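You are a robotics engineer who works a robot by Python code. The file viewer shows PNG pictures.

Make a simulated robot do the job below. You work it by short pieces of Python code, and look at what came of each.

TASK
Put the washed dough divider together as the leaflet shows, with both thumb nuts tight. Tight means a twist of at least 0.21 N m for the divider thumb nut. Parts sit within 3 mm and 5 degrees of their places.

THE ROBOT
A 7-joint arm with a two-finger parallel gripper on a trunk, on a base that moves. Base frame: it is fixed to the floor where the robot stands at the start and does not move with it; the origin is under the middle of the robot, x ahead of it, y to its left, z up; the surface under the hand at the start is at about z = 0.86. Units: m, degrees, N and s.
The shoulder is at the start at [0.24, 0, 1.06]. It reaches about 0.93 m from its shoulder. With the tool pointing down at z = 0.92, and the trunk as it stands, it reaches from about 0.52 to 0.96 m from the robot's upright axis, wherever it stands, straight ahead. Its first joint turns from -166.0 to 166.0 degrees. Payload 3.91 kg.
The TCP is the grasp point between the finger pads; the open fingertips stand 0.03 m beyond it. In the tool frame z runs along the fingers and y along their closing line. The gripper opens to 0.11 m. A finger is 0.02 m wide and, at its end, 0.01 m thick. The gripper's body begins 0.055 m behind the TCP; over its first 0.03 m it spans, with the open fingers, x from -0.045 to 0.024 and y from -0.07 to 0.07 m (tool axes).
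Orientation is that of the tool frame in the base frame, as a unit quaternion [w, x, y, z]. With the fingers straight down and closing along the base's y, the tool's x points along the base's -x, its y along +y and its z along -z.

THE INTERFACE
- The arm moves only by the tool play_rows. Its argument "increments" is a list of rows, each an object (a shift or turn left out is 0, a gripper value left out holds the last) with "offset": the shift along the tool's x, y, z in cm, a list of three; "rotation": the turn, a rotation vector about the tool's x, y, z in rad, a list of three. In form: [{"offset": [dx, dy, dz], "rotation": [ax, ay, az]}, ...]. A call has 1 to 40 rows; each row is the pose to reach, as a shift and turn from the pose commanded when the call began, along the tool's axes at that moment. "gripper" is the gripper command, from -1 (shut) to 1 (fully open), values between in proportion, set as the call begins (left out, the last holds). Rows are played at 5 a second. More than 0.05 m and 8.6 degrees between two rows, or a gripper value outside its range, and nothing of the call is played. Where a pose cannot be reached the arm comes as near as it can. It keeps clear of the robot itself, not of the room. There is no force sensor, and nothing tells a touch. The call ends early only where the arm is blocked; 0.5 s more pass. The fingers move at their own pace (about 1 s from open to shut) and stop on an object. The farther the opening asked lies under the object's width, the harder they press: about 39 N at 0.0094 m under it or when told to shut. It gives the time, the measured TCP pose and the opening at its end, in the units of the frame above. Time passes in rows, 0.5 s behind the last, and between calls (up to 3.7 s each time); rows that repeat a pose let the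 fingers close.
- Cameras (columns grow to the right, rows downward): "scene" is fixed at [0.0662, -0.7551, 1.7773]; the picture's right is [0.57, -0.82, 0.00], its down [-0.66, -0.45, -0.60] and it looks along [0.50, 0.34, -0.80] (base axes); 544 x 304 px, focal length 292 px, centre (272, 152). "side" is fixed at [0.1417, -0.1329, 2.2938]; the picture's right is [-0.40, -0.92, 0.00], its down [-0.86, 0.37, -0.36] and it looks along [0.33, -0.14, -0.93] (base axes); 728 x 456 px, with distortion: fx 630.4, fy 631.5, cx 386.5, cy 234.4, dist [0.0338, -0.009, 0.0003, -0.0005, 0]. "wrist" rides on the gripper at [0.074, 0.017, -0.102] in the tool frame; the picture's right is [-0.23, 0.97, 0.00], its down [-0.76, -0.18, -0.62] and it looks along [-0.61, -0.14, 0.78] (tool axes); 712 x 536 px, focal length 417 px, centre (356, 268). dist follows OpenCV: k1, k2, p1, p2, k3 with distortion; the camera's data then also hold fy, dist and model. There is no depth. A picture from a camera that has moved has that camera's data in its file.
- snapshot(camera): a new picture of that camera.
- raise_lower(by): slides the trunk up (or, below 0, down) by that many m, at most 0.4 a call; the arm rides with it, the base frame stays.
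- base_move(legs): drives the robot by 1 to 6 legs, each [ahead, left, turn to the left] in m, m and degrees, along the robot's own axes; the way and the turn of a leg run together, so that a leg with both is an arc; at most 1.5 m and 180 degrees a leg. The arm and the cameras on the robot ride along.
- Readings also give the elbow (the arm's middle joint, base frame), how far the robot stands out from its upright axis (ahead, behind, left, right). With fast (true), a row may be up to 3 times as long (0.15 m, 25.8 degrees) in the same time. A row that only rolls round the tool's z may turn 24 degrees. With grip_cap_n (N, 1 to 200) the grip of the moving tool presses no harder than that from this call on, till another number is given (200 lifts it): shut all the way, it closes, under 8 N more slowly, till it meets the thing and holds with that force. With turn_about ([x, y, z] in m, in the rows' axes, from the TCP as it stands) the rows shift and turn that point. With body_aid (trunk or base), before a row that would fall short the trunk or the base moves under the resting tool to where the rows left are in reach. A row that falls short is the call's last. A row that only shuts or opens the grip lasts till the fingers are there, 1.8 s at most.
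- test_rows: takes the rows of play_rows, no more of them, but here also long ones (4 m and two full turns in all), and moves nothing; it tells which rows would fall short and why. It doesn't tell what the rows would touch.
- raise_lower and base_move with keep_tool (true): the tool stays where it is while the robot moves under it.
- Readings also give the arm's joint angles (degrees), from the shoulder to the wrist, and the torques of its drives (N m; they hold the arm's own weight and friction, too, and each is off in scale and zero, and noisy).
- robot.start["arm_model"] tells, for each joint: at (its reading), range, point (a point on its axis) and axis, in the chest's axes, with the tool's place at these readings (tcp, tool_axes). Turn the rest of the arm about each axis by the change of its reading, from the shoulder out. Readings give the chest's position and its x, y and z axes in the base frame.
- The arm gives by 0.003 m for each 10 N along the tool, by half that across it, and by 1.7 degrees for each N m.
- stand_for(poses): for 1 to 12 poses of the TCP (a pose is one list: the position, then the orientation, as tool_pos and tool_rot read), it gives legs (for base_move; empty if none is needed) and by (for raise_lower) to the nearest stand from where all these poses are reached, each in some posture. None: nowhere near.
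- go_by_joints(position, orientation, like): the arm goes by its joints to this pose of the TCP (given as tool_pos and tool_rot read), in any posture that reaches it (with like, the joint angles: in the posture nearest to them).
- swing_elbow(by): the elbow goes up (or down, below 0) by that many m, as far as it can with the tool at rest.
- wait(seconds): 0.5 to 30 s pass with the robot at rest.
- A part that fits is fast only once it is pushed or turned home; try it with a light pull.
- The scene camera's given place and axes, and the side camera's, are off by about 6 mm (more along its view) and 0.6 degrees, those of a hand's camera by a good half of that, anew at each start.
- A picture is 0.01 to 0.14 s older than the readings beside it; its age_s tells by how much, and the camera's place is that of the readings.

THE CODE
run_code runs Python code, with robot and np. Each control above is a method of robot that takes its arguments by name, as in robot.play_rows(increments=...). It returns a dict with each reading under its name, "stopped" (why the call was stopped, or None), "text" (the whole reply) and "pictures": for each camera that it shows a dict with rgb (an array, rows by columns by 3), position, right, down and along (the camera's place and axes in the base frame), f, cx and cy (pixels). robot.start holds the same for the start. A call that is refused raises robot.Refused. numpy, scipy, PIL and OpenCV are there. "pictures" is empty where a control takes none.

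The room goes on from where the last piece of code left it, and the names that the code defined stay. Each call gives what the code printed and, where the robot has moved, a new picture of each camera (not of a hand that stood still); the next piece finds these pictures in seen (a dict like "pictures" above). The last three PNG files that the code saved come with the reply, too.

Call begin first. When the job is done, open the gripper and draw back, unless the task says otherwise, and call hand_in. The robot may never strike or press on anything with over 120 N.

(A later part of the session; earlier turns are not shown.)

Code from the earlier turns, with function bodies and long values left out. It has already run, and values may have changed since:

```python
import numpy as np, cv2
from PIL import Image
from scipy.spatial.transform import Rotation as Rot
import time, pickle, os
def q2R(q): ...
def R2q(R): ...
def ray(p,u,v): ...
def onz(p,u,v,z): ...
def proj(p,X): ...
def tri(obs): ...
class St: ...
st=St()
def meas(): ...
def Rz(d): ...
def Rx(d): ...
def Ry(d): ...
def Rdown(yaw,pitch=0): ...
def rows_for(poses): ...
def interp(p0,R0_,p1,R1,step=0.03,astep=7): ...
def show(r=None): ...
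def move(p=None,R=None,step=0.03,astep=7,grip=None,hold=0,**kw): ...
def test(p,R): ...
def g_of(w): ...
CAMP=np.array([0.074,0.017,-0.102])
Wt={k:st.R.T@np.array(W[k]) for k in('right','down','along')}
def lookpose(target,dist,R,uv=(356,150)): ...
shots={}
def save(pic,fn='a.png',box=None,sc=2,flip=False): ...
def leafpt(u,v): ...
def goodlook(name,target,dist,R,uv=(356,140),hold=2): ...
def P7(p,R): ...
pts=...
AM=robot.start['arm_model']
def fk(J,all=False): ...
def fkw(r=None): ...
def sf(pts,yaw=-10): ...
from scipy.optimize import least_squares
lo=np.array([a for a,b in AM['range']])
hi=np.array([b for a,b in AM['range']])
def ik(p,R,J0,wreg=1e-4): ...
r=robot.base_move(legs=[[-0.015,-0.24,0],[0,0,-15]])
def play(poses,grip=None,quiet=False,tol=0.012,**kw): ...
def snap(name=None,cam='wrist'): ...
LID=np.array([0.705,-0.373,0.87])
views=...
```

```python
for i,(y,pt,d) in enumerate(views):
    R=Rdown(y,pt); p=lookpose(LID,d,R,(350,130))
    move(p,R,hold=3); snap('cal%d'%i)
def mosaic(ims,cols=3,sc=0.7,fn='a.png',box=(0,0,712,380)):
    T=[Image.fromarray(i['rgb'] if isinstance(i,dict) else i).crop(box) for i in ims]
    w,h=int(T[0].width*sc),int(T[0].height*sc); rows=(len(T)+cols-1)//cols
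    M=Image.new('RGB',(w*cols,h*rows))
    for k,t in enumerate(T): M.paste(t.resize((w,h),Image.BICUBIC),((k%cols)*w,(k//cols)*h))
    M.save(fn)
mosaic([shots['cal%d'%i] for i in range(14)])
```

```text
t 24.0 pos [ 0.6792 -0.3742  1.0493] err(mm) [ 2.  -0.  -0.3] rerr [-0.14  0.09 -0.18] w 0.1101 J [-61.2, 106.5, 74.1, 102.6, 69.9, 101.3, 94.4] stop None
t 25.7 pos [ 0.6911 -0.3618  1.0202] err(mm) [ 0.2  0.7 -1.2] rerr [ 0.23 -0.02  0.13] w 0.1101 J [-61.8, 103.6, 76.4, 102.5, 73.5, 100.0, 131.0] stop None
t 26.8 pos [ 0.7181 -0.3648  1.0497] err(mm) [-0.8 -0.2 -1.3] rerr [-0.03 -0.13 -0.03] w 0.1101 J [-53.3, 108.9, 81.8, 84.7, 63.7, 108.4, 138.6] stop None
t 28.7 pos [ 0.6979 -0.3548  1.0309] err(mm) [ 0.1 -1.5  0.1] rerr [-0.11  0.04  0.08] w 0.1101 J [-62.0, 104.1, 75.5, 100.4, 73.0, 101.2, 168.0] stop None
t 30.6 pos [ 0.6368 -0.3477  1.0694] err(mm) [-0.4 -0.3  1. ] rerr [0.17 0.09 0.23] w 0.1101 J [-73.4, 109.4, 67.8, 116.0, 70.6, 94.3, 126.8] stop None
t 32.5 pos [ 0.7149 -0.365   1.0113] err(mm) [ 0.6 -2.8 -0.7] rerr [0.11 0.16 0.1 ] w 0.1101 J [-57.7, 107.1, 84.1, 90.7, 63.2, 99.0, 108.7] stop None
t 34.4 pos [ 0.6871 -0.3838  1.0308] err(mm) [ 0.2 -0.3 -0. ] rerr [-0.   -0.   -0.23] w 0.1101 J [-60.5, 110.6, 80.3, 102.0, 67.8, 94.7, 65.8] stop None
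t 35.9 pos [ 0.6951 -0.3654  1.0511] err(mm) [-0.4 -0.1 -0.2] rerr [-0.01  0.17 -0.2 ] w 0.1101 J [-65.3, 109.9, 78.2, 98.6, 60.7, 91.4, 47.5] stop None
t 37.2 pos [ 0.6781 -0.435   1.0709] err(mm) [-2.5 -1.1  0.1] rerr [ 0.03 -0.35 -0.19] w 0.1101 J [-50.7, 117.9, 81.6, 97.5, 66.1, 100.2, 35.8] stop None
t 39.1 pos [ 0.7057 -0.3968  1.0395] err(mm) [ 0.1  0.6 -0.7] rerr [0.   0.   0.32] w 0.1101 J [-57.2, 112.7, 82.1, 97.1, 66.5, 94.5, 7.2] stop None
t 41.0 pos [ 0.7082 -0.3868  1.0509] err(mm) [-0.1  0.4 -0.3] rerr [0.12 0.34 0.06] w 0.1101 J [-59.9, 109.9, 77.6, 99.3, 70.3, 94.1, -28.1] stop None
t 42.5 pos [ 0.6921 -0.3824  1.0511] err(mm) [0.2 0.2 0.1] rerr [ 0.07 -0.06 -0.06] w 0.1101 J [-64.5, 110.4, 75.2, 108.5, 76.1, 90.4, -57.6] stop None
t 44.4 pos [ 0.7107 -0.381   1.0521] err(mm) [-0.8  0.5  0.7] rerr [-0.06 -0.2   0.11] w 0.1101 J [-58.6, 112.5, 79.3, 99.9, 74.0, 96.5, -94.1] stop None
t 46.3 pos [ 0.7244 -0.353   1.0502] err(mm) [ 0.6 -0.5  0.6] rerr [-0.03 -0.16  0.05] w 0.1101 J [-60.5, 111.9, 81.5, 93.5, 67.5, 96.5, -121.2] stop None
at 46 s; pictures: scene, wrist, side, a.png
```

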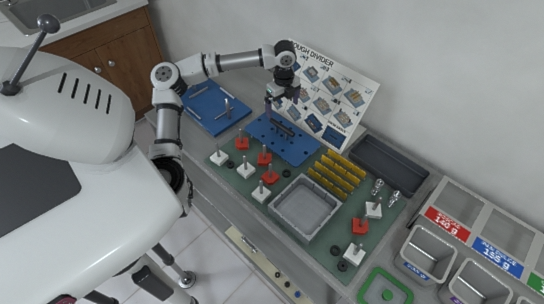

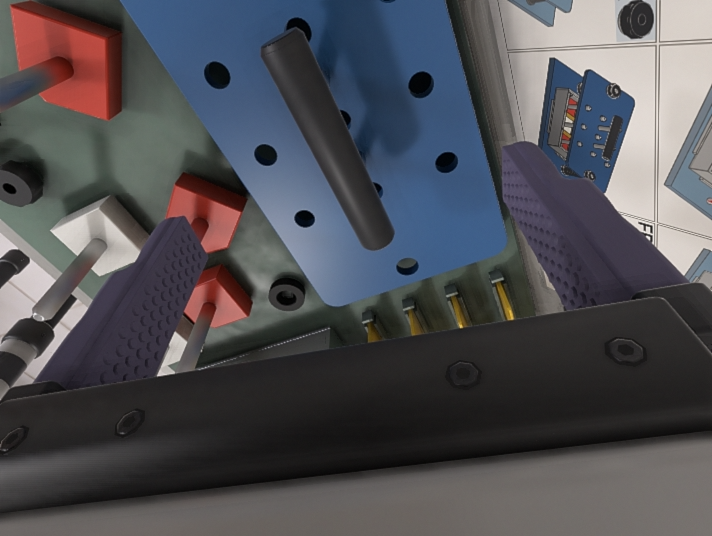

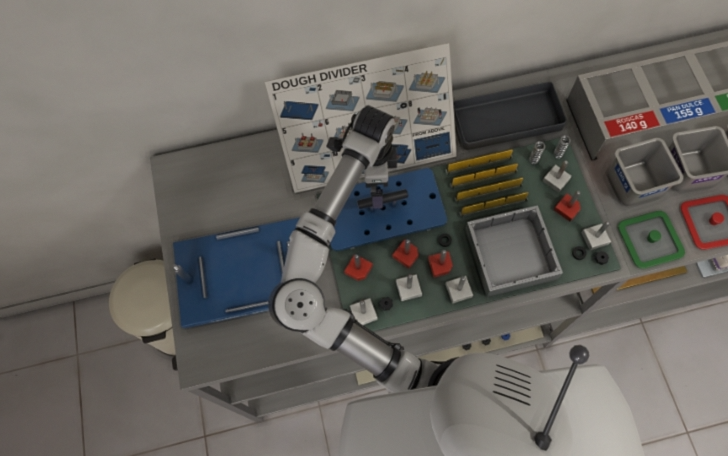

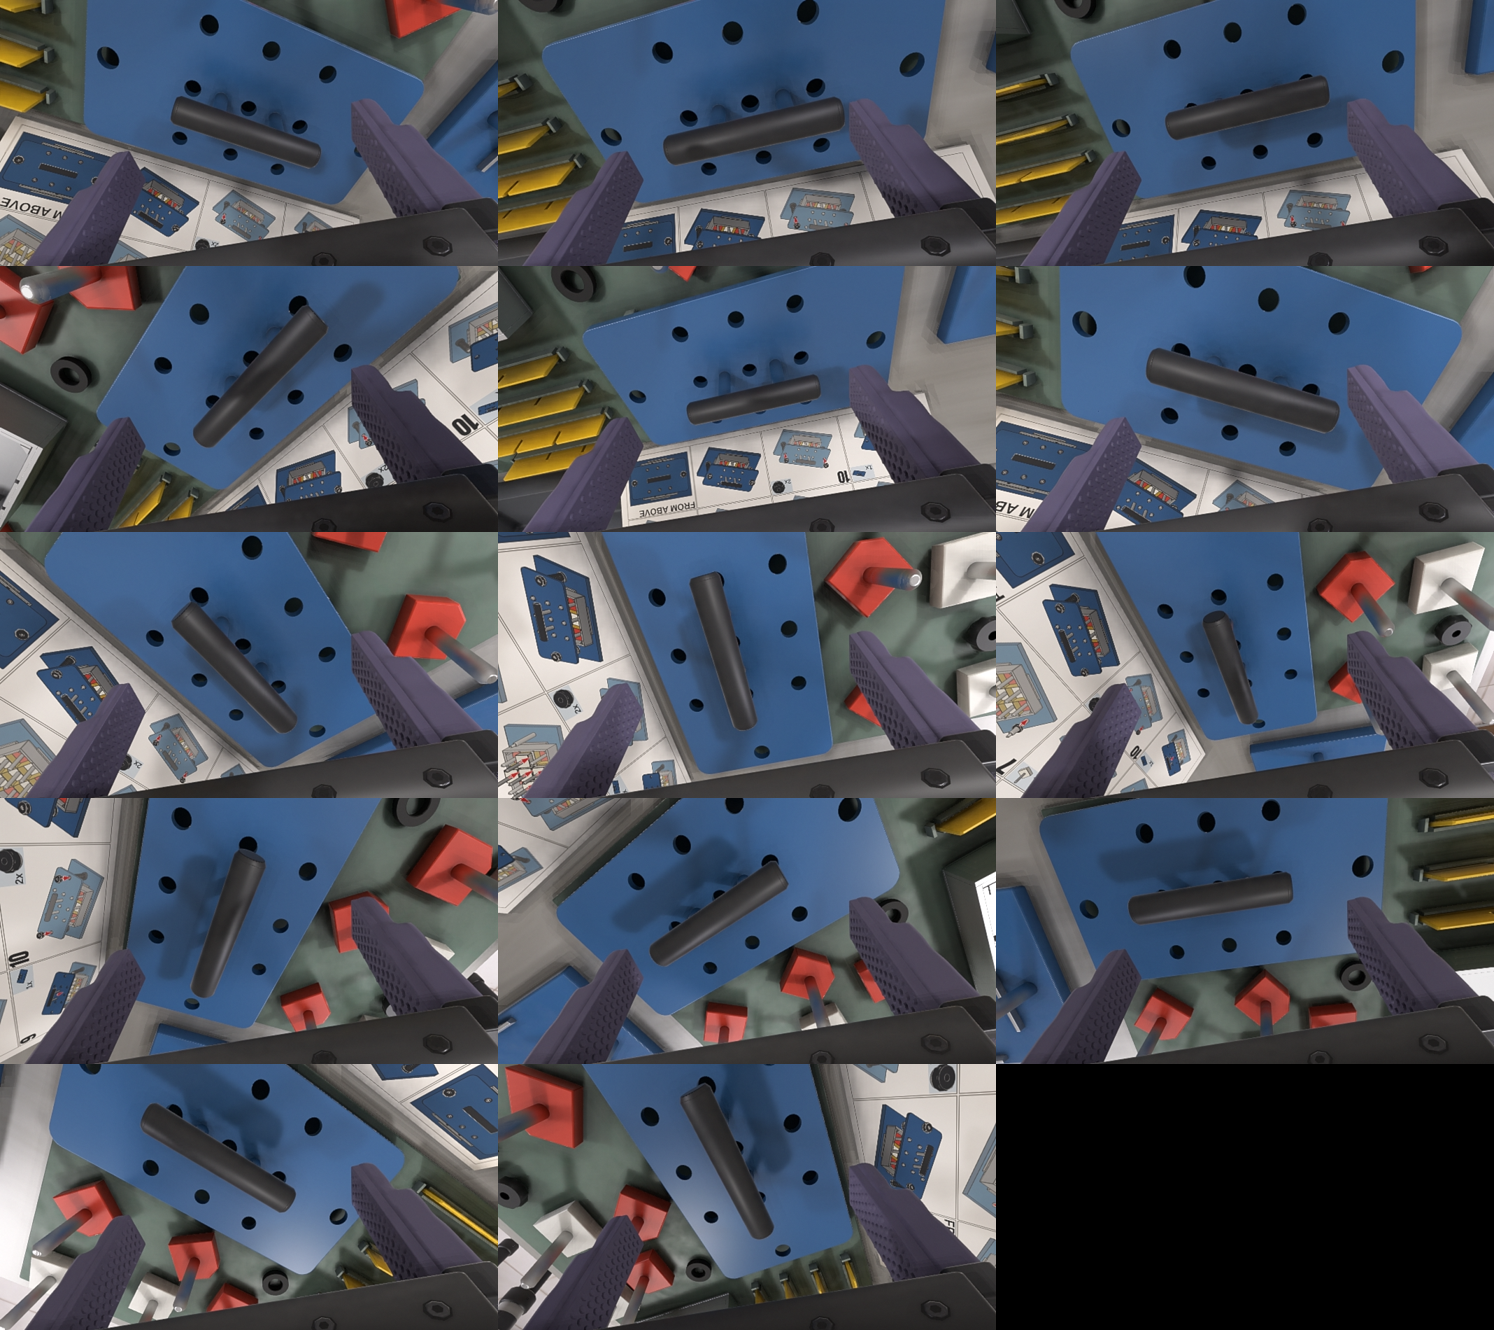

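```python
from scipy import ndimage as ndi
def samp(img,uv): return ndi.map_coordinates(img,[uv[...,1],uv[...,0]],order=1,mode='nearest')
def holes(pic):
    im=pic['rgb'].astype(np.float32); B=cv2.GaussianBlur(im[...,2],(0,0),0.6)
    bg=cv2.morphologyEx(B,cv2.MORPH_CLOSE,cv2.getStructuringElement(cv2.MORPH_ELLIPSE,(45,45)))
    m=(B<0.72*bg).astype(np.uint8)
    cs,_=cv2.findContours(m,cv2.RETR_LIST,cv2.CHAIN_APPROX_NONE); out=[]
    for c in cs:
        A=cv2.contourArea(c)
        if not 80<A<1400: continue
        (x,y),(a,b),t=cv2.fitEllipse(c)
        if abs(A/(np.pi*a*b/4)-1)>0.04 or min(a,b)/max(a,b)<0.5: continue
        th=np.linspace(0,2*np.pi,48,endpoint=False); t=np.radians(t); Rm=np.array([[np.cos(t),-np.sin(t)],[np.sin(t),np.cos(t)]])
        e=np.stack([a/2*np.cos(th),b/2*np.sin(th)],1)@Rm.T; n=np.stack([b*np.cos(th),a*np.sin(th)],1)@Rm.T; n/=np.linalg.norm(n,axis=1)[:,None]
        ring=e+[x,y]+n*4
        if ring.min()<0 or ring[:,0].max()>711: continue
        bl=samp(im[...,2]-im[...,0],ring)
        if bl.min()<35: continue
        s=np.arange(-2.5,3.6,0.25); prof=samp(B,(e+[x,y])[:,None]+n[:,None]*s[None,:,None]); g=np.clip(np.gradient(prof,axis=1),0,None)**2
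        d=(g*s).sum(1)/(g.sum(1)+1e-9); q=e+[x,y]+n*d[:,None]
        (x,y),(a,b),t=cv2.fitEllipse(q.astype(np.float32)); out.append((x,y,a,b,q))
    return out
cal=[shots['cal%d'%i] for i in range(14)]
def lidm(prm):
    x,y,z,yaw,s,L=prm[:6]
    H=[(i*s,j*s,0) for i in(-1,0,1) for j in(-1,0,1)]+[(0,-L,0),(0,L,0)]
    return np.array(H)@Rz(yaw).T+[x,y,z]
obs=[]
for i,pic in enumerate(cal):
    hs=holes(pic); pic['holes']=hs
    print(i,[np.round(onz(pic,h[0],h[1],0.875)[:2],3).tolist() for h in hs])
```

```text
0 [[0.785, -0.319], [0.776, -0.375], [0.767, -0.431], [0.729, -0.309], [0.711, -0.422], [0.672, -0.3], [0.698, -0.499], [0.663, -0.357], [0.654, -0.413]]
1 [[0.763, -0.436], [0.781, -0.322], [0.694, -0.505], [0.707, -0.427], [0.715, -0.37], [0.724, -0.313], [0.736, -0.237], [0.65, -0.418], [0.659, -0.361]]
2 [[0.759, -0.435], [0.768, -0.379], [0.777, -0.323], [0.69, -0.502], [0.733, -0.238], [0.646, -0.417], [0.655, -0.361], [0.664, -0.305]]
3 [[0.689, -0.505], [0.758, -0.437], [0.767, -0.38], [0.645, -0.419], [0.776, -0.324], [0.654, -0.362]]
4 [[0.697, -0.506], [0.71, -0.429], [0.719, -0.373], [0.728, -0.316], [0.74, -0.24], [0.653, -0.42], [0.662, -0.363], [0.671, -0.307]]
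5 [[0.781, -0.32], [0.772, -0.377], [0.763, -0.434], [0.668, -0.302], [0.694, -0.502], [0.659, -0.359]]
6 [[0.743, -0.229], [0.787, -0.315], [0.778, -0.372], [0.674, -0.297], [0.769, -0.428], [0.665, -0.353], [0.655, -0.41]]
7 [[0.742, -0.227], [0.786, -0.313], [0.673, -0.295], [0.776, -0.37], [0.663, -0.351], [0.767, -0.426], [0.654, -0.408]]
8 [[0.787, -0.307], [0.674, -0.289], [0.777, -0.363], [0.665, -0.345], [0.768, -0.42], [0.712, -0.41], [0.656, -0.401]]
9 [[0.739, -0.219], [0.67, -0.287], [0.783, -0.305], [0.661, -0.344], [0.774, -0.362], [0.652, -0.4], [0.765, -0.418]]
10 [[0.666, -0.287], [0.657, -0.343], [0.648, -0.4], [0.778, -0.305], [0.769, -0.361]]
11 [[0.663, -0.288], [0.654, -0.344], [0.645, -0.401], [0.732, -0.22], [0.689, -0.486], [0.776, -0.306], [0.767, -0.362]]
12 [[0.64, -0.404], [0.684, -0.489], [0.649, -0.348], [0.658, -0.291], [0.752, -0.422], [0.761, -0.366]]
13 [[0.68, -0.496], [0.749, -0.429], [0.645, -0.354], [0.758, -0.372], [0.654, -0.298]]
at 46 s; pictures: none, as the robot has not moved
```

```python
Rc0=np.array([Wt['right'],Wt['down'],Wt['along']]).T
U,_,Vt=np.linalg.svd(Rc0); Rc0=U@Vt
Rc0=np.mean([p['mR'].T@np.array([p['right'],p['down'],p['along']]).T for p in cal],0); U,_,Vt=np.linalg.svd(Rc0); Rc0=U@Vt
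tc0=np.mean([p['mR'].T@(p['position']-p['mp']) for p in cal],0); print(Rc0,tc0,np.std([p['mR'].T@(p['position']-p['mp']) for p in cal],0))
prm0=[0.714,-0.361,0.875,-9.3,0.057,0.135]
H0=lidm(prm0); obs=[]
for i,pic in enumerate(cal):
    for h in pic['holes']:
        X=onz(pic,h[0],h[1],0.875); k=np.argmin(np.linalg.norm(H0-X,axis=1)); obs.append((i,k,h[0],h[1]))
obs=np.array(obs)
def rv(v): return Rot.from_rotvec(v).as_matrix()
def pj(X,Rw,tw,f=416.8,cx=356,cy=268,k1=0):
    Y=(X-tw)@Rw; x=Y[...,:2]/Y[...,2:]; x=x*(1+k1*(x**2).sum(-1,keepdims=True)); return x*f+[cx,cy]
def src_pose(pic,src):
    if src=='cmd': return pic['cp'],pic['cR']
    if src=='meas': return pic['mp'],pic['mR']
    if src=='cam': 
        Rw=np.array([pic['right'],pic['down'],pic['along']]).T; R=Rw@Rc0.T; return pic['position']-R@tc0,R
    if src=='fk':
        p,R=fk(pic['J']); A=Rz(-15.14); return np.array([0.1207,-0.2812,1.0594])+A@p,A@R
def calfit(src,intr=False):
    PS=[src_pose(p,src) for p in cal]
    def f(x):
        H=lidm(x[:6]); H=(H-x[:3])@rv([x[6],x[7],0]).T+x[:3]
        Rc=Rc0@rv(x[8:11]); tc=tc0+x[11:14]; res=[]
        for i,(p,R) in enumerate(PS):
            o=obs[obs[:,0]==i]
            res.append((pj(H[o[:,1].astype(int)],R@Rc,p+R@tc,*( (416.8+x[14],356+x[15],268+x[16],x[17]) if intr else (416.8,356,268,0)))-o[:,2:]).ravel())
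        return np.concatenate(res)
    s=least_squares(f,np.r_[prm0,np.zeros(12 if intr else 8)],x_scale='jac'); print(src,intr,'rms',np.sqrt(np.mean(s.fun**2)),'\n ',s.x[:8],'\n ',np.degrees(s.x[8:11]),s.x[11:14]*1000,s.x[14:]); return s
for src in('cmd','meas','cam','fk'):
    for it in(False,True): calfit(src,it)
```

```text
[[-0.2277 -0.7616 -0.6067]
 [ 0.9737 -0.1778 -0.1422]
 [ 0.0004 -0.6232  0.7821]] [ 0.0742  0.0173 -0.1024] [0.0007 0.0008 0.0007]
cmd False rms 1.125919932022081 
  [ 0.7119 -0.3619  0.8906 -8.1599  0.0521  0.1225 -0.0008  0.0008] 
  [ 0.3261  0.8181 -0.6877] [-5.0686  1.9436  8.5836] []
cmd True rms 1.1098660618249814 
  [ 0.7122 -0.3615  0.8914 -8.2816  0.0541  0.1274 -0.0002 -0.0008] 
  [ 1.2355  0.7691 -0.5762] [-6.386   1.8505  7.8949] [-14.5076  -0.366   -9.3947  -0.0035]
meas False rms 0.9702863528388869 
  [  0.7124  -0.3619   0.8927 -10.2376   0.054    0.1275   0.0006  -0.0025] 
  [ 0.1505 -0.4947  1.0121] [-1.7802  6.8176 -2.6277] []
meas True rms 0.937910720014708 
  [  0.7128  -0.3615   0.8932 -10.3227   0.0564   0.1328   0.0006  -0.0042] 
  [ 1.7216 -0.5594  1.1018] [-3.0975  6.5611 -4.0186] [-15.1576  -0.9276 -13.7721   0.0143]
cam False rms 0.7355298372285908 
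  [ 0.7111 -0.362   0.8917 -8.6122  0.0541  0.1274 -0.0004 -0.0003] 
  [ 0.3647  0.5789 -0.2565] [-1.2098  3.7451 -2.6707] []
cam True rms 0.71611502432498 
  [ 0.7113 -0.3617  0.8922 -8.6794  0.0558  0.1314 -0.0003 -0.0015] 
  [ 1.4304  0.5192 -0.1984] [-2.174   3.6444 -3.653 ] [-11.1703  -0.5922  -9.7255   0.0061]
fk False rms 0.5961406068459398 
  [  0.7127  -0.3624   0.8902 -10.1031   0.0529   0.1246   0.0033   0.0023] 
  [ 0.078  -0.2041  1.0033] [-3.2268  4.8585  4.3756] []
fk True rms 0.5929177479103933 
  [  0.7128  -0.3623   0.8905 -10.1343   0.0534   0.126    0.0034   0.0019] 
  [ 0.3166 -0.2352  1.0298] [-3.6607  4.7679  4.2954] [-4.2181 -0.3349 -2.605  -0.0026]
at 46 s; pictures: none, as the robot has not moved
```

```python
LID=np.array([0.712,-0.362,0.891])
more=[(250,[0.70,-0.26,1.14]),(250,[0.62,-0.22,1.22]),(215,[0.72,-0.30,1.2]),(170,[0.72,-0.45,1.12]),(170,[0.73,-0.28,1.12]),(170,[0.76,-0.36,1.24]),(125,[0.72,-0.50,1.2]),(80,[0.74,-0.50,1.10]),(80,[0.62,-0.46,1.10]),(80,[0.66,-0.56,1.24]),(35,[0.62,-0.5,1.2]),(-10,[0.60,-0.42,1.10]),(-10,[0.62,-0.24,1.10]),(-10,[0.55,-0.30,1.24]),(-10,[0.68,-0.34,1.03]),(-10,[0.69,-0.40,1.02])]
for i,(y,p) in enumerate(more):
    move(p,Rdown(y),hold=3); snap('cal%d'%(14+i))
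cal=[shots['cal%d'%i] for i in range(30)]
mosaic(cal[14:],4,0.55)
```

```text
t 48.0 pos [ 0.7006 -0.2588  1.1422] err(mm) [0.6 1.2 2.2] rerr [-0.03 -0.16 -0.11] w 0.1101 J [-71.8, 116.9, 73.0, 88.8, 62.3, 105.7, -110.1] stop None
STOPPED time_s: 49.1
tool_pos: [0.6472, -0.2321, 1.1952]
tool_rot: [0.002, 0.82, 0.573, 0.001]
width: 0.1101
joint angles: [-77.7, 115.6, 61.1, 91.5, 60.7, 115.0, -112.2]
joint torques: [-0.32, 13.41, -6.86, -2.81, -0.06, 0.08, 0.09]
elbow: [0.3895, -0.0385, 1.2332]
out of reach, approached as far as the arm can: row 3 (row 3: the arm would meet the robot's body; short by 0.008 m and 0.0 degrees)
joints allow a turn about the tool's z of: [280.0, 0.0]
trunk travel left (down, up): [-0.575, 0.107]
robot x, y, heading: [-0.0151, -0.248, -15.2]
stands out: [0.707, 0.34, 0.376, 0.34]
chest position: [0.1196, -0.281, 1.0609]
chest axes: [[0.9652, -0.2616, -0.0003], [0.2616, 0.9652, 0.0], [0.0003, -0.0001, 1.0]]
Traceback (most recent call last):
  File "code16", line 5, in <module>
    move(p,Rdown(y),hold=3); snap('cal%d'%(14+i))
    ~~~~^^^^^^^^^^^^^^^^^^^
  File "code3", line 37, in move
    return play(ps,grip,**kw)
  File "code12", line 12, in play
    print('STOPPED',r['text']); st.p,st.R=meas(); st.log=[]; raise RuntimeError('stopped')
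                                                             ^^^^^^^^^^^^^^^^^^^^^^^^^^^^^
RuntimeError: stopped
at 49 s; pictures: scene, wrist, side
```

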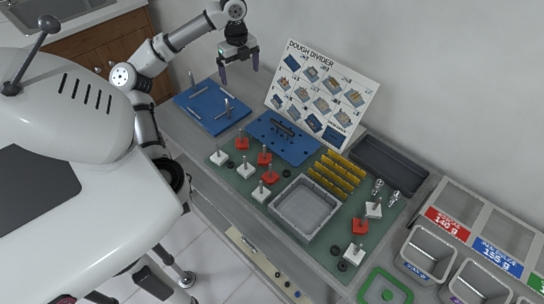

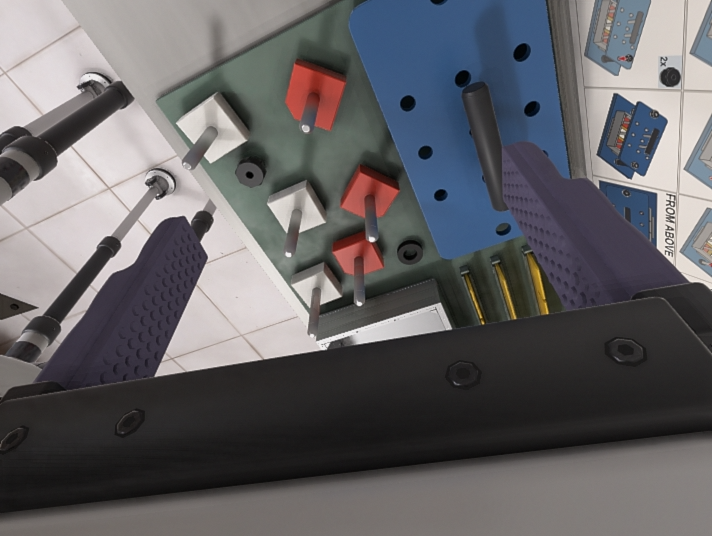

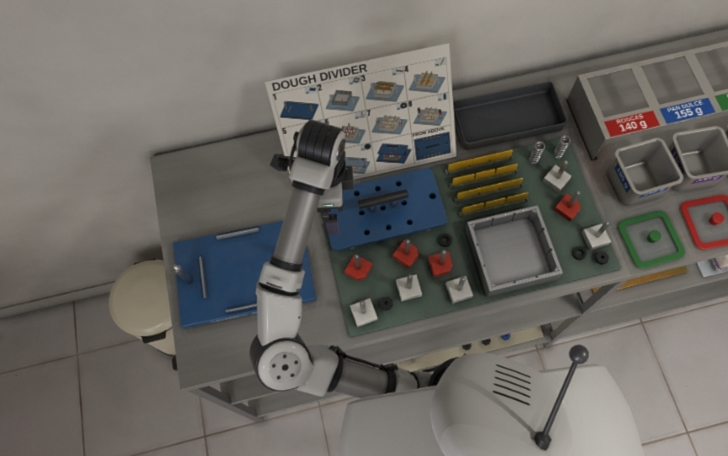

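```python
st.epoch=1
for i in range(15): shots['cal%d'%i]['epoch']=0
def play(poses,grip=None,quiet=False,tol=0.012,check=True,**kw):
    for i in range(0,len(poses),40):
        ch=poses[i:i+40]
        a=dict(increments=rows_for(ch),**kw)
        if check:
            t=robot.test_rows(increments=a['increments'])['text']
            if not t.startswith('every row is in reach'): raise RuntimeError('not in reach: '+t)
        if grip is not None: a['gripper']=float(grip)
        r=robot.play_rows(**a); st.r=r
        st.p,st.R=ch[-1][0].copy(),ch[-1][1].copy()
        if r['stopped'] or 'short' in r['text'] or np.linalg.norm(meas()[0]-st.p)>tol:
            print('STOPPED',r['text']); st.p,st.R=meas(); st.log=[]; st.epoch+=1; raise RuntimeError('stopped')
    st.log.append(dict(cp=st.p.copy(),cR=st.R.copy(),mp=meas()[0],mR=meas()[1],J=np.array(r['joint angles']),tq=np.array(r['joint torques']),ch=np.array(r['chest position']),A=np.array(r['chest axes']).T))
    if not quiet: show()
    return r
def snap(name=None,cam='wrist'):
    r=robot.snapshot(camera=cam); pic=dict(r['pictures'][cam])
    pic.update(mp=meas()[0],mR=meas()[1],width=st.r['width'],cp=st.p.copy(),cR=st.R.copy(),J=np.array(st.r['joint angles']),ch=np.array(st.r['chest position']),A=np.array(st.r['chest axes']).T,epoch=st.epoch)
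    if name: shots[name]=pic
    return pic
n=15
for y,p in more[2:]:
    try:
        move(p,Rdown(y),hold=3); snap('cal%d'%n); n+=1
    except RuntimeError as e: print(y,p,e)
cal=[shots['cal%d'%i] for i in range(n)]
mosaic(cal[14:],4,0.55)
```

```text
t 50.7 pos [ 0.7187 -0.3001  1.1981] err(mm) [-1.3 -0.1 -1.9] rerr [0.29 0.21 0.06] w 0.1101 J [-60.1, 117.5, 68.6, 76.6, 65.8, 115.4, -77.4] stop None
t 52.8 pos [ 0.7195 -0.4487  1.1175] err(mm) [-0.5  1.3 -2.5] rerr [ 0.23 -0.02  0.13] w 0.1101 J [-44.5, 110.1, 72.0, 83.4, 71.1, 109.3, -50.6] stop None
t 54.7 pos [ 0.7268 -0.2806  1.1183] err(mm) [-3.2 -0.6 -1.7] rerr [ 0.11 -0.01  0.13] w 0.1101 J [-64.3, 109.4, 70.5, 85.6, 71.0, 109.9, -33.4] stop None
170 [0.76, -0.36, 1.24] not in reach: would fall short: row 5, 6, 7, 8 (row 5: joint 2, 6 at its end (1 is at the shoulder); short by 0.011 m and 0.0 degrees; the last pose is in reach with the trunk moved by 0.05 m; with body_aid the robot looks for a place from which the rows are in reach)
t 57.0 pos [ 0.7209 -0.5013  1.1984] err(mm) [ 0.9 -1.3 -1.6] rerr [ 0.05  0.1  -0.03] w 0.1101 J [-32.5, 117.2, 72.0, 67.2, 69.5, 115.6, -3.9] stop None
t 59.1 pos [ 0.7386 -0.5001  1.0956] err(mm) [-1.4 -0.1 -4.4] rerr [ 0.19  0.31 -0.23] w 0.1101 J [-36.0, 109.0, 76.0, 76.9, 73.6, 107.6, 39.3] stop None
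t 60.8 pos [ 0.6194 -0.4624  1.0986] err(mm) [-0.6 -2.4 -1.4] rerr [ 0.19  0.31 -0.14] w 0.1101 J [-50.8, 108.9, 67.1, 104.5, 64.7, 106.2, 23.7] stop None
80 [0.66, -0.56, 1.24] not in reach: would fall short: row 6, 7, 8, 9 (row 6: joint 2, 6 at its end (1 is at the shoulder); short by 0.005 m and 0.0 degrees; the last pose is in reach with the trunk moved by 0.05 m; with body_aid the robot looks for a place from which the rows are in reach)
t 62.9 pos [ 0.6202 -0.5018  1.1967] err(mm) [ 0.2 -1.8 -3.3] rerr [ 0.26  0.32 -0.09] w 0.1101 J [-40.5, 116.0, 62.5, 88.9, 61.3, 115.4, 68.5] stop None
t 65.0 pos [ 0.5989 -0.4196  1.0977] err(mm) [-1.1  0.4 -2.3] rerr [ 0.36  0.2  -0.1 ] w 0.1101 J [-58.6, 108.5, 64.3, 110.7, 62.5, 106.3, 114.7] stop None
t 67.2 pos [ 0.6172 -0.2392  1.0989] err(mm) [-2.8  0.8 -1.1] rerr [ 0.49  0.3  -0.1 ] w 0.1101 J [-83.5, 108.0, 64.5, 109.3, 63.6, 106.9, 141.2] stop None
-10 [0.55, -0.3, 1.24] not in reach: would fall short: row 5, 6, 7, 8, 9 (row 5: the arm would meet the robot's body; short by 0.026 m and 0.0 degrees; another posture of the arm reaches the last pose; with body_aid the robot looks for a place from which the rows are in reach)
t 68.9 pos [ 0.6784 -0.3402  1.0289] err(mm) [-1.6 -0.2 -1.1] rerr [0.36 0.2  0.02] w 0.1101 J [-66.4, 106.9, 76.7, 104.9, 70.0, 98.4, 133.0] stop None
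t 70.2 pos [ 0.6897 -0.3993  1.02  ] err(mm) [-0.3  0.7  0. ] rerr [ 0.49  0.3  -0.1 ] w 0.1101 J [-57.6, 107.2, 79.4, 101.8, 70.9, 96.8, 128.0] stop None
at 70 s; pictures: scene, wrist, side, a.png
```

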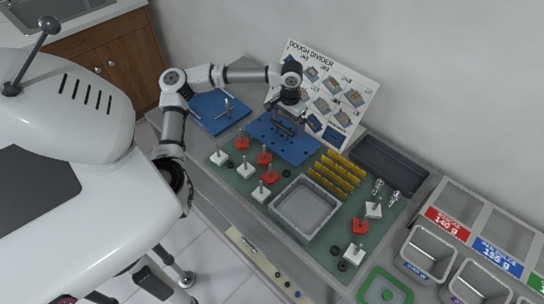

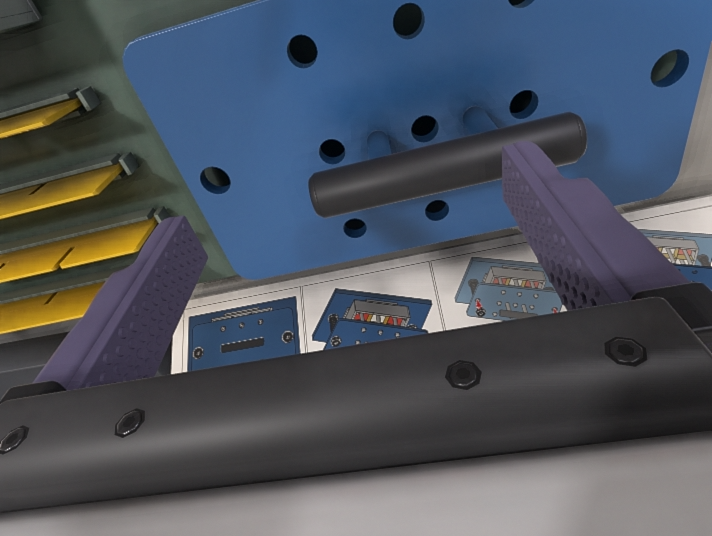

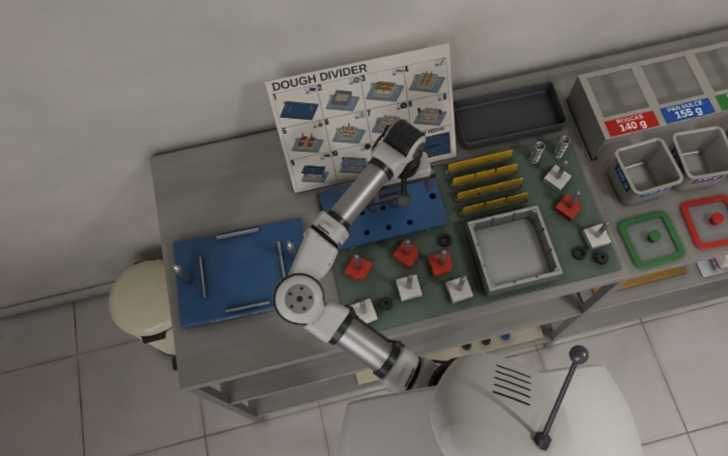

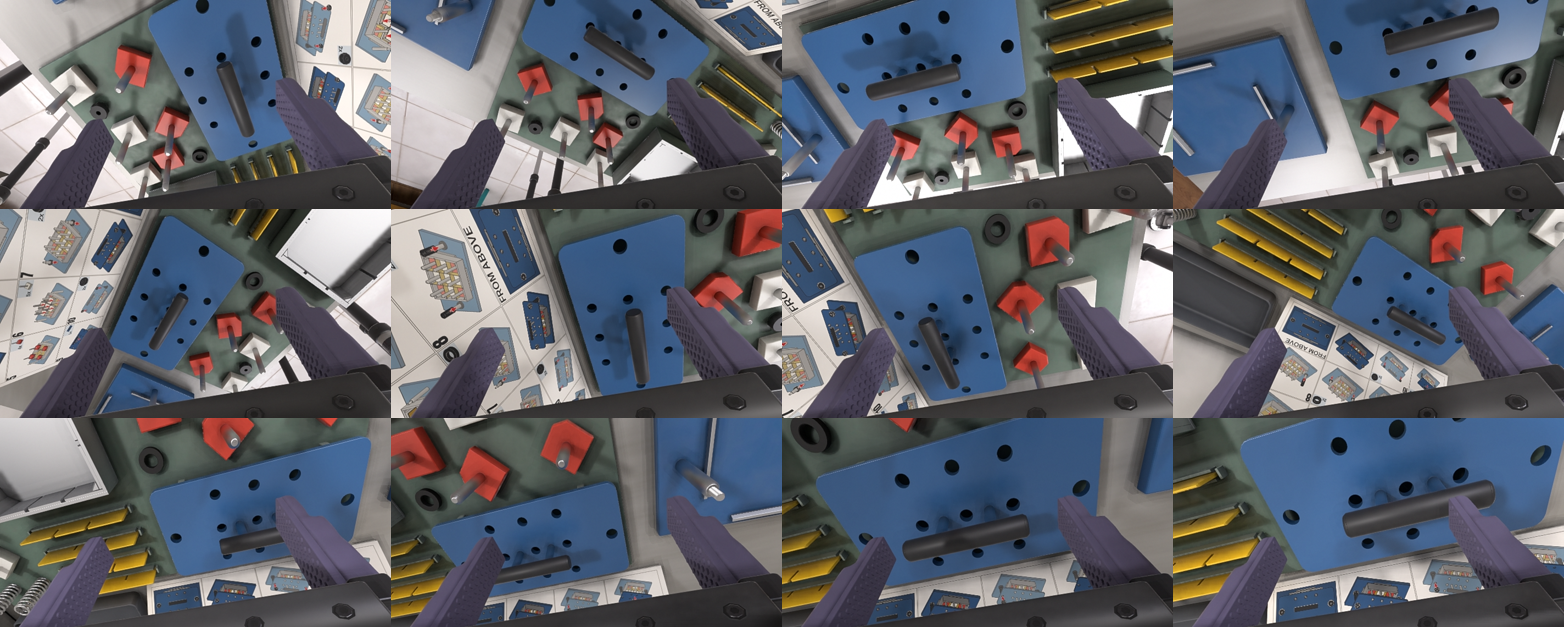

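```python
prm0=[0.712,-0.362,0.891,-9.5,0.0535,0.126]
H0=lidm(prm0); obs=[]
for i,pic in enumerate(cal):
    if 'holes' not in pic: pic['holes']=holes(pic)
    for h in pic['holes']:
        X=onz(pic,h[0],h[1],0.891); d=np.linalg.norm(H0-X,axis=1); k=np.argmin(d)
        if d[k]<0.015: obs.append((i,k,h[0],h[1]))
obs=np.array(obs); print(len(obs),np.bincount(obs[:,0].astype(int)))
def calfit(src,intr=False):
    PS=[src_pose(p,src) for p in cal]
    def f(x):
        H=lidm(x[:6]); H=(H-x[:3])@rv([x[6],x[7],0]).T+x[:3]
        Rc=Rc0@rv(x[8:11]); tc=tc0+x[11:14]; res=[]
        for i,(p,R) in enumerate(PS):
            o=obs[obs[:,0]==i]
            if src=='cmd' and cal[i]['epoch']==1: G=rv(x[18:21]); p=G@(p-LID)+LID+x[21:24]; R=G@R
            res.append((pj(H[o[:,1].astype(int)],R@Rc,p+R@tc,*( (416.8+x[14],356+x[15],268+x[16],x[17]) if intr else (416.8,356,268,0)))-o[:,2:]).ravel())
        return np.concatenate(res)
    s=least_squares(f,np.r_[prm0,np.zeros(18)],x_scale=1e-2); print(src,intr,'rms',np.sqrt(np.mean(s.fun**2)),'\n ',s.x[:8],'\n ',np.degrees(s.x[8:11]),s.x[11:14]*1000,s.x[14:]); return s
for src in('cmd','meas','cam','fk'):
    for it in(False,True): calfit(src,it)
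# free PnP residuals
K=np.array([[416.8,0,356],[0,416.8,268],[0,0,1]])
for ratio in (2.33,2.35,2.36,2.38):
    H=lidm([0,0,0,0,0.053,0.053*ratio]); e=[]
    for i in range(len(cal)):
        o=obs[obs[:,0]==i]
        if len(o)<6: continue
        ok,r_,t_=cv2.solvePnP(H[o[:,1].astype(int)],np.ascontiguousarray(o[:,2:]),K,None)
        e.append((cv2.projectPoints(H[o[:,1].astype(int)],r_,t_,K,None)[0][:,0]-o[:,2:]).ravel())
    print(ratio,np.sqrt(np.mean(np.concatenate(e)**2)))
```

```text
177 [9 9 8 6 8 6 7 7 7 7 5 7 6 5 6 5 8 4 8 6 9 7 7 6 6 8]
cmd False rms 1.0950091995066027 
  [ 0.7122 -0.3619  0.8915 -9.5498  0.0532  0.1252  0.0003 -0.0019] 
  [ 0.6428 -0.0406  0.4253] [-4.8513  4.4333  1.3146] [-58.4681  -9.3767  -3.6185   7.9125   0.0105  -0.0062  -0.0003  -0.002    0.0014  -0.002 ]
cmd True rms 1.076681566198274 
  [ 0.7123 -0.3619  0.8912 -9.5919  0.0532  0.1252  0.0006 -0.0011] 
  [ 0.904  -0.0158  0.4695] [-6.6074  4.1272  5.2414] [-5.4132  0.4348 -3.1366 -0.0001  0.009  -0.0045 -0.0005 -0.0021  0.0015 -0.0021]
meas False rms 0.9122575218412499 
  [ 0.7121 -0.362   0.893  -8.8597  0.0531  0.1254  0.0002 -0.0021] 
  [-0.0339  0.2993 -0.1395] [-1.7142  4.3892  1.71  ] [0. 0. 0. 0. 0. 0. 0. 0. 0. 0.]
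meas True rms 0.9028563812203677 
  [ 0.7121 -0.362   0.8929 -8.888   0.0531  0.1253  0.0002 -0.0019] 
  [ 0.3312  0.2142 -0.1302] [-2.6051  4.1508  3.593 ] [-2.4493 -0.6685 -3.2286  0.0034  0.      0.      0.      0.      0.      0.    ]
cam False rms 0.8371519776148444 
  [ 0.711  -0.3621  0.8916 -9.1408  0.0531  0.1252  0.     -0.003 ] 
  [0.1876 0.2044 0.1606] [-2.4272  4.3509  2.1822] [0. 0. 0. 0. 0. 0. 0. 0. 0. 0.]
cam True rms 0.8148400437531179 
  [ 0.711  -0.3622  0.8913 -9.1732  0.0531  0.1251  0.0004 -0.003 ] 
  [0.5359 0.225  0.1938] [-3.6592  4.0511  5.0094] [-4.2102  0.2006 -3.3986  0.0076  0.      0.      0.      0.      0.      0.    ]
fk False rms 0.5599798589090313 
  [ 0.7124 -0.3623  0.8909 -9.1117  0.053   0.1249  0.0016  0.0003] 
  [-0.1215  0.3224  0.1623] [-1.5075  4.0516  3.2883] [0. 0. 0. 0. 0. 0. 0. 0. 0. 0.]
fk True rms 0.5491169812144319 
  [ 0.7125 -0.3623  0.8909 -9.1236  0.053   0.1249  0.0019  0.0008] 
  [0.0337 0.2601 0.1643] [-2.463   3.8473  5.3005] [-2.3903 -0.4533 -1.7519 -0.0033  0.      0.      0.      0.      0.      0.    ]
2.33 0.384203307594445
2.35 0.12506317674406614
2.36 0.049722841082788585
2.38 0.28092119079580224
at 70 s; pictures: none, as the robot has not moved
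```

```python
Hl=lidm([0,0,0,0,0.053,0.125])
s=calfit('fk'); x=s.x
Tl_R=rv([x[6],x[7],0])@Rz(x[3]); Tl_p=x[:3]
Rc=Rc0@rv(x[8:11]); tc=tc0+x[11:14]
E={k:[] for k in('cmd','meas','cam','fk')}
for i,pic in enumerate(cal):
    o=obs[obs[:,0]==i]
    if len(o)<6: continue
    p,R=src_pose(pic,'fk')
    def f(y): 
        Rr=rv(y[:3])@R; return (pj(Hl[o[:,1].astype(int)]@Tl_R.T+Tl_p,Rr@Rc,p+y[3:]+Rr@tc)-o[:,2:]).ravel()
    y=least_squares(f,np.zeros(6),x_scale=1e-3).x; Rt=rv(y[:3])@R; pt=p+y[3:]
    line='%2d '%i
    for k in E:
        a,A=src_pose(pic,k); e=np.r_[(a-pt)*1000,np.degrees(Rot.from_matrix(A@Rt.T).as_rotvec())]; E[k].append(e); line+=' | '+' '.join('%5.1f'%v for v in e[:3])+' '+' '.join('%5.2f'%v for v in e[3:])
    print(line)
for k in E: print(k,np.mean(E[k],0),np.std(E[k],0))
print('cmd ep0',np.std(E['cmd'][:14],0),'ep1',np.std(E['cmd'][14:],0))
print(np.array([p['ch'] for p in cal]).mean(0),np.array([p['ch'] for p in cal]).std(0),np.mean([p['A'] for p in cal],0))
```

```text
fk False rms 0.5599798589090313 
  [ 0.7124 -0.3623  0.8909 -9.1117  0.053   0.1249  0.0016  0.0003] 
  [-0.1215  0.3224  0.1623] [-1.5075  4.0516  3.2883] [0. 0. 0. 0. 0. 0. 0. 0. 0. 0.]
 0  |  -2.3   0.3   0.6  0.06 -0.41  0.22 |  -0.3   0.2   0.3 -0.08 -0.32  0.05 |  -1.9   0.6   1.3  0.07 -0.14  0.01 |  -0.9  -0.0  -1.4  0.05 -0.23 -0.04
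 1  |  -1.7   0.1   1.9 -0.18 -0.30 -0.07 |  -1.5   0.8   0.6  0.05 -0.32  0.05 |  -2.0   0.2   0.2 -0.12 -0.34  0.12 |  -0.6   0.2  -0.7 -0.13 -0.22  0.01
 2  |  -1.4   0.9   2.2  0.04 -0.35 -0.02 |  -2.2   0.7   0.9  0.01 -0.48 -0.06 |  -2.5  -0.0   0.1 -0.06 -0.52  0.03 |  -1.2   0.5   1.3 -0.10 -0.50  0.02
 3  |  -1.2   0.8   0.4 -0.05 -0.34  0.02 |  -1.1  -0.7   0.5 -0.15 -0.30  0.10 |  -1.2  -0.1   1.1 -0.15 -0.24  0.07 |  -0.6   0.1   0.3 -0.19 -0.20 -0.02
 4  |  -0.8   0.5   0.3 -0.21 -0.22 -0.15 |  -1.2   0.2   1.3 -0.04 -0.13  0.08 |  -2.0  -0.8   0.7 -0.14 -0.16 -0.01 |   0.1   0.4   0.4 -0.07 -0.13  0.03
 5  |  -1.9   2.1   1.6 -0.01 -0.48 -0.10 |  -1.3  -0.8   0.8  0.10 -0.32  0.00 |  -1.9  -0.7  -0.3  0.25 -0.21  0.06 |  -0.5  -0.1   0.9  0.16 -0.28  0.12
 6  |  -1.6   0.6   1.8 -0.02 -0.20  0.11 |  -1.4   0.3   1.8 -0.02 -0.20 -0.12 |  -1.7  -0.7   0.9 -0.03 -0.14 -0.05 |  -0.6  -0.2   0.0  0.03 -0.19 -0.01
 7  |  -0.7   0.3   1.5  0.14 -0.38  0.20 |  -1.1   0.3   1.3  0.13 -0.21  0.01 |  -2.0   0.4   1.9  0.05 -0.15 -0.10 |  -0.4  -0.5   0.0  0.09 -0.13  0.01
 8  |   0.3   1.6   0.4  0.09  0.16  0.13 |  -2.2   0.5   0.5  0.12 -0.19 -0.07 |  -2.1   0.6   0.9  0.05 -0.11 -0.09 |  -0.7  -0.2  -0.0  0.05 -0.11 -0.11
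 9  |   0.6  -1.2   1.4 -0.04 -0.04 -0.24 |   0.7  -0.7   0.7 -0.04 -0.04  0.08 |  -0.6   0.5   0.9  0.02  0.01 -0.02 |   0.2  -0.4   1.1  0.01 -0.08 -0.00
11  |   0.3   0.5   1.6 -0.20  0.27  0.06 |   0.5   0.7   1.7 -0.14  0.21  0.00 |  -1.1   0.3   1.8 -0.17  0.32 -0.05 |   0.7   0.6  -0.3 -0.08  0.25  0.06
12  |   0.4   0.5   0.1 -0.17  0.29 -0.08 |  -0.4   1.0   0.7 -0.24  0.09  0.03 |  -0.9   0.3   0.7 -0.23  0.21  0.06 |   0.4   0.8   0.3 -0.18  0.17  0.05
14  |  -1.3  -0.8  -1.4 -0.19  0.04  0.07 |  -0.7   0.4   0.8 -0.22 -0.12 -0.04 |  -2.1   0.3   1.1 -0.29 -0.06 -0.00 |  -0.2   1.0  -2.0 -0.21  0.09  0.04
16  |   0.1  -1.5   2.1 -0.28  0.14 -0.22 |  -0.4  -0.2  -0.4 -0.05  0.12 -0.09 |  -2.0   1.1   0.0 -0.07  0.07  0.04 |  -0.0   0.2  -0.7 -0.07  0.11 -0.07
18  |  -1.9   1.4   3.6  0.02 -0.21 -0.01 |  -1.0   0.1   2.0  0.07 -0.11 -0.04 |  -2.4   0.4   1.6  0.09  0.07 -0.06 |  -0.7  -0.4  -1.7  0.06 -0.10 -0.04
19  |   0.3  -0.1   4.4 -0.10 -0.45  0.21 |  -1.1  -0.2  -0.0  0.09 -0.14 -0.02 |  -1.4   0.7   0.1  0.02 -0.17  0.01 |  -0.5   0.2   0.1  0.07 -0.05 -0.03
20  |  -0.3   2.2   2.5 -0.11 -0.36  0.11 |  -0.9  -0.2   1.1  0.08 -0.05 -0.03 |  -3.2   1.5   0.7  0.07 -0.07 -0.00 |  -0.0   0.3  -0.1  0.02  0.01  0.06
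21  |  -1.5   2.6   4.0 -0.37 -0.62 -0.01 |  -1.3   0.8   0.7 -0.11 -0.30 -0.10 |  -2.0   1.5  -0.2 -0.03 -0.22  0.01 |  -1.3   0.6  -1.6 -0.10 -0.23 -0.08
22  |   0.6   0.5   3.4 -0.53 -0.32  0.14 |  -0.5   0.9   1.1 -0.17 -0.12  0.04 |  -1.1  -0.7   1.5 -0.09  0.04 -0.01 |  -0.3   0.2   0.2 -0.10 -0.06  0.03
23  |   1.1   0.1   1.2 -0.56 -0.59  0.10 |  -1.7   0.9   0.1 -0.07 -0.29 -0.00 |  -2.5   0.9  -0.8 -0.13 -0.34  0.06 |  -0.8  -0.1  -1.3 -0.24 -0.37 -0.04
24  |   1.4   0.8   1.2 -0.56 -0.61  0.05 |  -0.2   0.6   0.1 -0.20 -0.41  0.07 |  -2.3   0.8   0.8 -0.12 -0.29  0.02 |  -0.6   0.4  -0.5 -0.21 -0.29  0.02
25  |   0.4   0.1   1.8 -0.51 -0.50  0.09 |   0.1   0.8   1.8 -0.02 -0.19 -0.01 |  -1.7   1.1   1.4 -0.02 -0.23  0.06 |  -0.6   0.2   0.4 -0.16 -0.32  0.07
cmd [-0.5064  0.5614  1.659  -0.1704 -0.2485  0.0273] [1.0663 0.9919 1.3427 0.2115 0.272  0.128 ]
meas [-0.8755  0.3015  0.835  -0.0403 -0.1739 -0.0028] [0.7489 0.5333 0.6147 0.111  0.1663 0.0593]
cam [-1.8424  0.3756  0.7415 -0.0465 -0.1217  0.0073] [0.5891 0.6574 0.7083 0.1194 0.1868 0.0534]
fk [-0.41    0.1657 -0.2356 -0.0589 -0.1298  0.0035] [0.4902 0.3857 0.8867 0.1121 0.1781 0.0543]
cmd ep0 [0.9271 0.9524 0.975  0.1257 0.2574 0.1418] ep1 [1.0995 0.9347 1.1822 0.2237 0.1401 0.0686]
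[ 0.1203 -0.2812  1.0601] [0.0005 0.0005 0.0007] [[ 0.9652  0.2616 -0.    ]
 [-0.2616  0.9652 -0.    ]
 [-0.      0.      1.    ]]
at 70 s; pictures: none, as the robot has not moved
```

```python
tc0=np.array([0.0742,0.0172,-0.1022])
def rl(R): return Rot.from_matrix(R).as_rotvec()
PS=[[src_pose(p,s) for s in('meas','cam','fk')] for p in cal]
N=len(cal); OB=[obs[obs[:,0]==i] for i in range(N)]
def fBA(x,parts=False):
    H=lidm([0,0,0,0,0.053,0.125])@(rv([x[3],x[4],0])@Rz(x[5])).T+x[:3]
    Rc=Rc0@rv(x[6:9]); tc=tc0+x[9:12]; r1=[];r2=[]
    for i in range(N):
        y=x[24+6*i:30+6*i]; R=rv(y[:3])@PS[i][0][1]; p=PS[i][0][0]+y[3:]; o=OB[i]
        r1.append(((pj(H[o[:,1].astype(int)],R@Rc,p+R@tc)-o[:,2:])/0.07).ravel())
        e=[]
        for k,(a,A) in enumerate(PS[i]):
            if k==1: a=a+x[12:15]
            if k==2: a=a+x[15:18]+A@x[18:21]; A=A@rv(x[21:24])
            e.append(np.r_[(a-p)/0.00055,rl(A@R.T)/np.radians(0.06)])
        r2.append(e)
    if parts: return np.concatenate(r1),np.array(r2)
    return np.r_[np.concatenate(r1),np.ravel(r2),x[3:5]/np.radians(0.05),x[9:12]/0.005]
x0=np.r_[0.712,-0.362,0.891,0,0,-9.1,np.zeros(18+6*N)]
t=time.time(); s=least_squares(fBA,x0,x_scale=1e-3,max_nfev=15); x=s.x; print(time.time()-t)
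sd=np.sqrt(np.diag(np.linalg.inv(s.jac.T@s.jac)))
print('lid',x[:6],sd[:6]); print('rot',np.degrees(x[6:9]),np.degrees(sd[6:9]),'t',x[9:12]*1e3,sd[9:12]*1e3); print(x[12:21]*1e3,np.degrees(x[21:24]))
r1,r2=fBA(x,True); print(r1.std(),'\n',r2.std(0),'\n',r2.mean(1).std(0))
xBA=x.copy()
```

```text
33.259197473526
lid [ 0.7119 -0.3622  0.8927  0.0001 -0.0011 -9.1229] [0.0001 0.0001 0.0009 0.0002 0.0003 0.0581]
rot [0.0381 0.2539 0.1322] [0.0157 0.0356 0.0483] t [-1.9394  4.2209  1.8359] [0.1101 0.1435 0.8721]
[ 0.9895 -0.1025 -0.2063 -0.5747  0.0508  1.3247 -0.2971  0.0388  0.2277] [-0.0295 -0.0055 -0.0028]
0.7449061102324862 
 [[1.1091 0.9502 1.0309 0.9016 0.7467 0.8948]
 [0.8544 0.9769 1.0946 0.7183 0.7652 0.7798]
 [0.3918 0.4334 1.4773 0.5728 0.7763 0.8292]] 
 [0.5113 0.4424 0.7551 0.3494 0.2942 0.4884]
at 70 s; pictures: none, as the robot has not moved
```

```python
RC=Rc0@rv(xBA[6:9]); TC=tc0+xBA[9:12]
BASEA=Rz(-15.14); BASEP=np.array([0.1207,-0.2812,1.0594])
def fkpose(J):
    p,R=fk(J); p=BASEP+BASEA@p; R=BASEA@R
    return p+xBA[15:18]+R@xBA[18:21],R@rv(xBA[21:24])
def toolpose(pic):
    a,A=pic['mp'],pic['mR']; b,B=src_pose(pic,'cam'); b=b+xBA[12:15]; c,Cc=fkpose(pic['J'])
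    p=np.r_[0.2*a[:2]+0.2*b[:2]+0.6*c[:2],0.4*a[2]+0.4*b[2]+0.2*c[2]]
    R=rv((rl(B@A.T)+rl(Cc@A.T))/3)@A
    return p,R
def cam(pic):
    p,R=pic.get('fix') or toolpose(pic); Rw=R@RC
    return dict(position=p+R@TC,right=Rw[:,0],down=Rw[:,1],along=Rw[:,2],f=416.8,cx=356,cy=268,rgb=pic['rgb'])
def refit():
    # align my record of the commanded pose with the readings
    L=st.log
    if len(L)<4: return
    w=np.mean([rl(l['mR']@l['cR'].T) for l in L],0); G=rv(w)
    t=np.mean([l['mp']-G@l['cp'] for l in L],0)
    for l in L: l['cp']=G@l['cp']+t; l['cR']=G@l['cR']
    d=G@st.p+t-st.p; st.p=G@st.p+t; st.R=G@st.R
    return np.degrees(w),d*1000
print(refit())
def views_at(prefix,lst):
    out=[]
    for i,(p,y,*pt) in enumerate(lst):
        try:
            move(p,Rdown(y,*pt),hold=3); out.append(snap('%s%d'%(prefix,i)))
        except RuntimeError as e: print(p,y,e)
    return out
move([0.62,-0.45,1.10])
V1=views_at('sv',[([0.60,-0.62,1.07],-10),([0.46,-0.60,1.10],-10),([0.56,-0.78,1.09],-10),([0.38,-0.77,1.08],-10),([0.45,-0.80,1.12],80),([0.60,-0.78,1.10],80),([0.50,-0.66,1.10],80),([0.55,-0.62,1.10],170),([0.70,-0.64,1.07],170)])
mosaic(V1[:4],2,1.1,'a.png'); mosaic(V1[4:],2,1.1,'b.png')
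```

```text
(array([ 0.2751,  0.2023, -0.0402]), array([-1.4077,  0.1589, -1.9808]))
t 71.6 pos [ 0.6179 -0.4515  1.1022] err(mm) [-2.1 -1.5  2.2] rerr [ 0.21  0.1  -0.06] w 0.1101 J [-55.2, 115.4, 70.3, 105.1, 59.8, 100.9, 117.7] stop None
t 73.4 pos [ 0.5983 -0.6182  1.0693] err(mm) [-1.7  1.8 -0.7] rerr [0.   0.   0.02] w 0.1101 J [-28.3, 113.7, 79.3, 95.5, 65.1, 97.5, 103.8] stop None
t 75.1 pos [ 0.4589 -0.6004  1.104 ] err(mm) [-1.1 -0.4  4. ] rerr [ 0.  -0.  -0.1] w 0.1101 J [-29.6, 113.9, 65.1, 113.5, 57.7, 101.0, 82.4] stop None
t 77.2 pos [ 0.5576 -0.7795  1.0935] err(mm) [-2.4  0.5  3.5] rerr [ 0.12  0.1  -0.1 ] w 0.1101 J [0.9, 112.5, 83.2, 70.3, 70.5, 103.5, 100.0] stop None
t 79.3 pos [ 0.3808 -0.771   1.0836] err(mm) [ 0.8 -1.   3.6] rerr [-0.    0.    0.02] w 0.1101 J [3.1, 115.2, 78.7, 94.3, 63.8, 98.3, 73.1] stop None
t 82.6 pos [ 0.4496 -0.7994  1.1224] err(mm) [-0.4  0.6  2.4] rerr [-0.31  0.19  0.02] w 0.1101 J [5.9, 117.8, 82.3, 77.3, 63.8, 102.4, -3.2] stop None
t 84.5 pos [ 0.5963 -0.7805  1.1006] err(mm) [-3.7 -0.5  0.6] rerr [-0.31  0.19 -0.14] w 0.1101 J [2.4, 113.5, 86.1, 61.7, 70.4, 103.9, 17.5] stop None
t 86.4 pos [ 0.498  -0.6602  1.1005] err(mm) [-2.  -0.2  0.5] rerr [-0.24  0.1  -0.14] w 0.1101 J [-21.1, 116.1, 73.4, 100.7, 60.8, 99.5, -1.2] stop None
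t 89.7 pos [ 0.5502 -0.6205  1.1008] err(mm) [ 0.2 -0.5  0.8] rerr [-0.24 -0.09  0.24] w 0.1101 J [-28.2, 115.0, 73.1, 99.7, 62.0, 100.5, -83.4] stop None
t 91.6 pos [ 0.6982 -0.6385  1.07  ] err(mm) [-1.8  1.5  0. ] rerr [-0.23  0.02  0.13] w 0.1101 J [-19.4, 110.5, 83.4, 72.4, 71.9, 101.7, -61.4] stop None
at 92 s; pictures: scene, wrist, side, a.png, b.png
```

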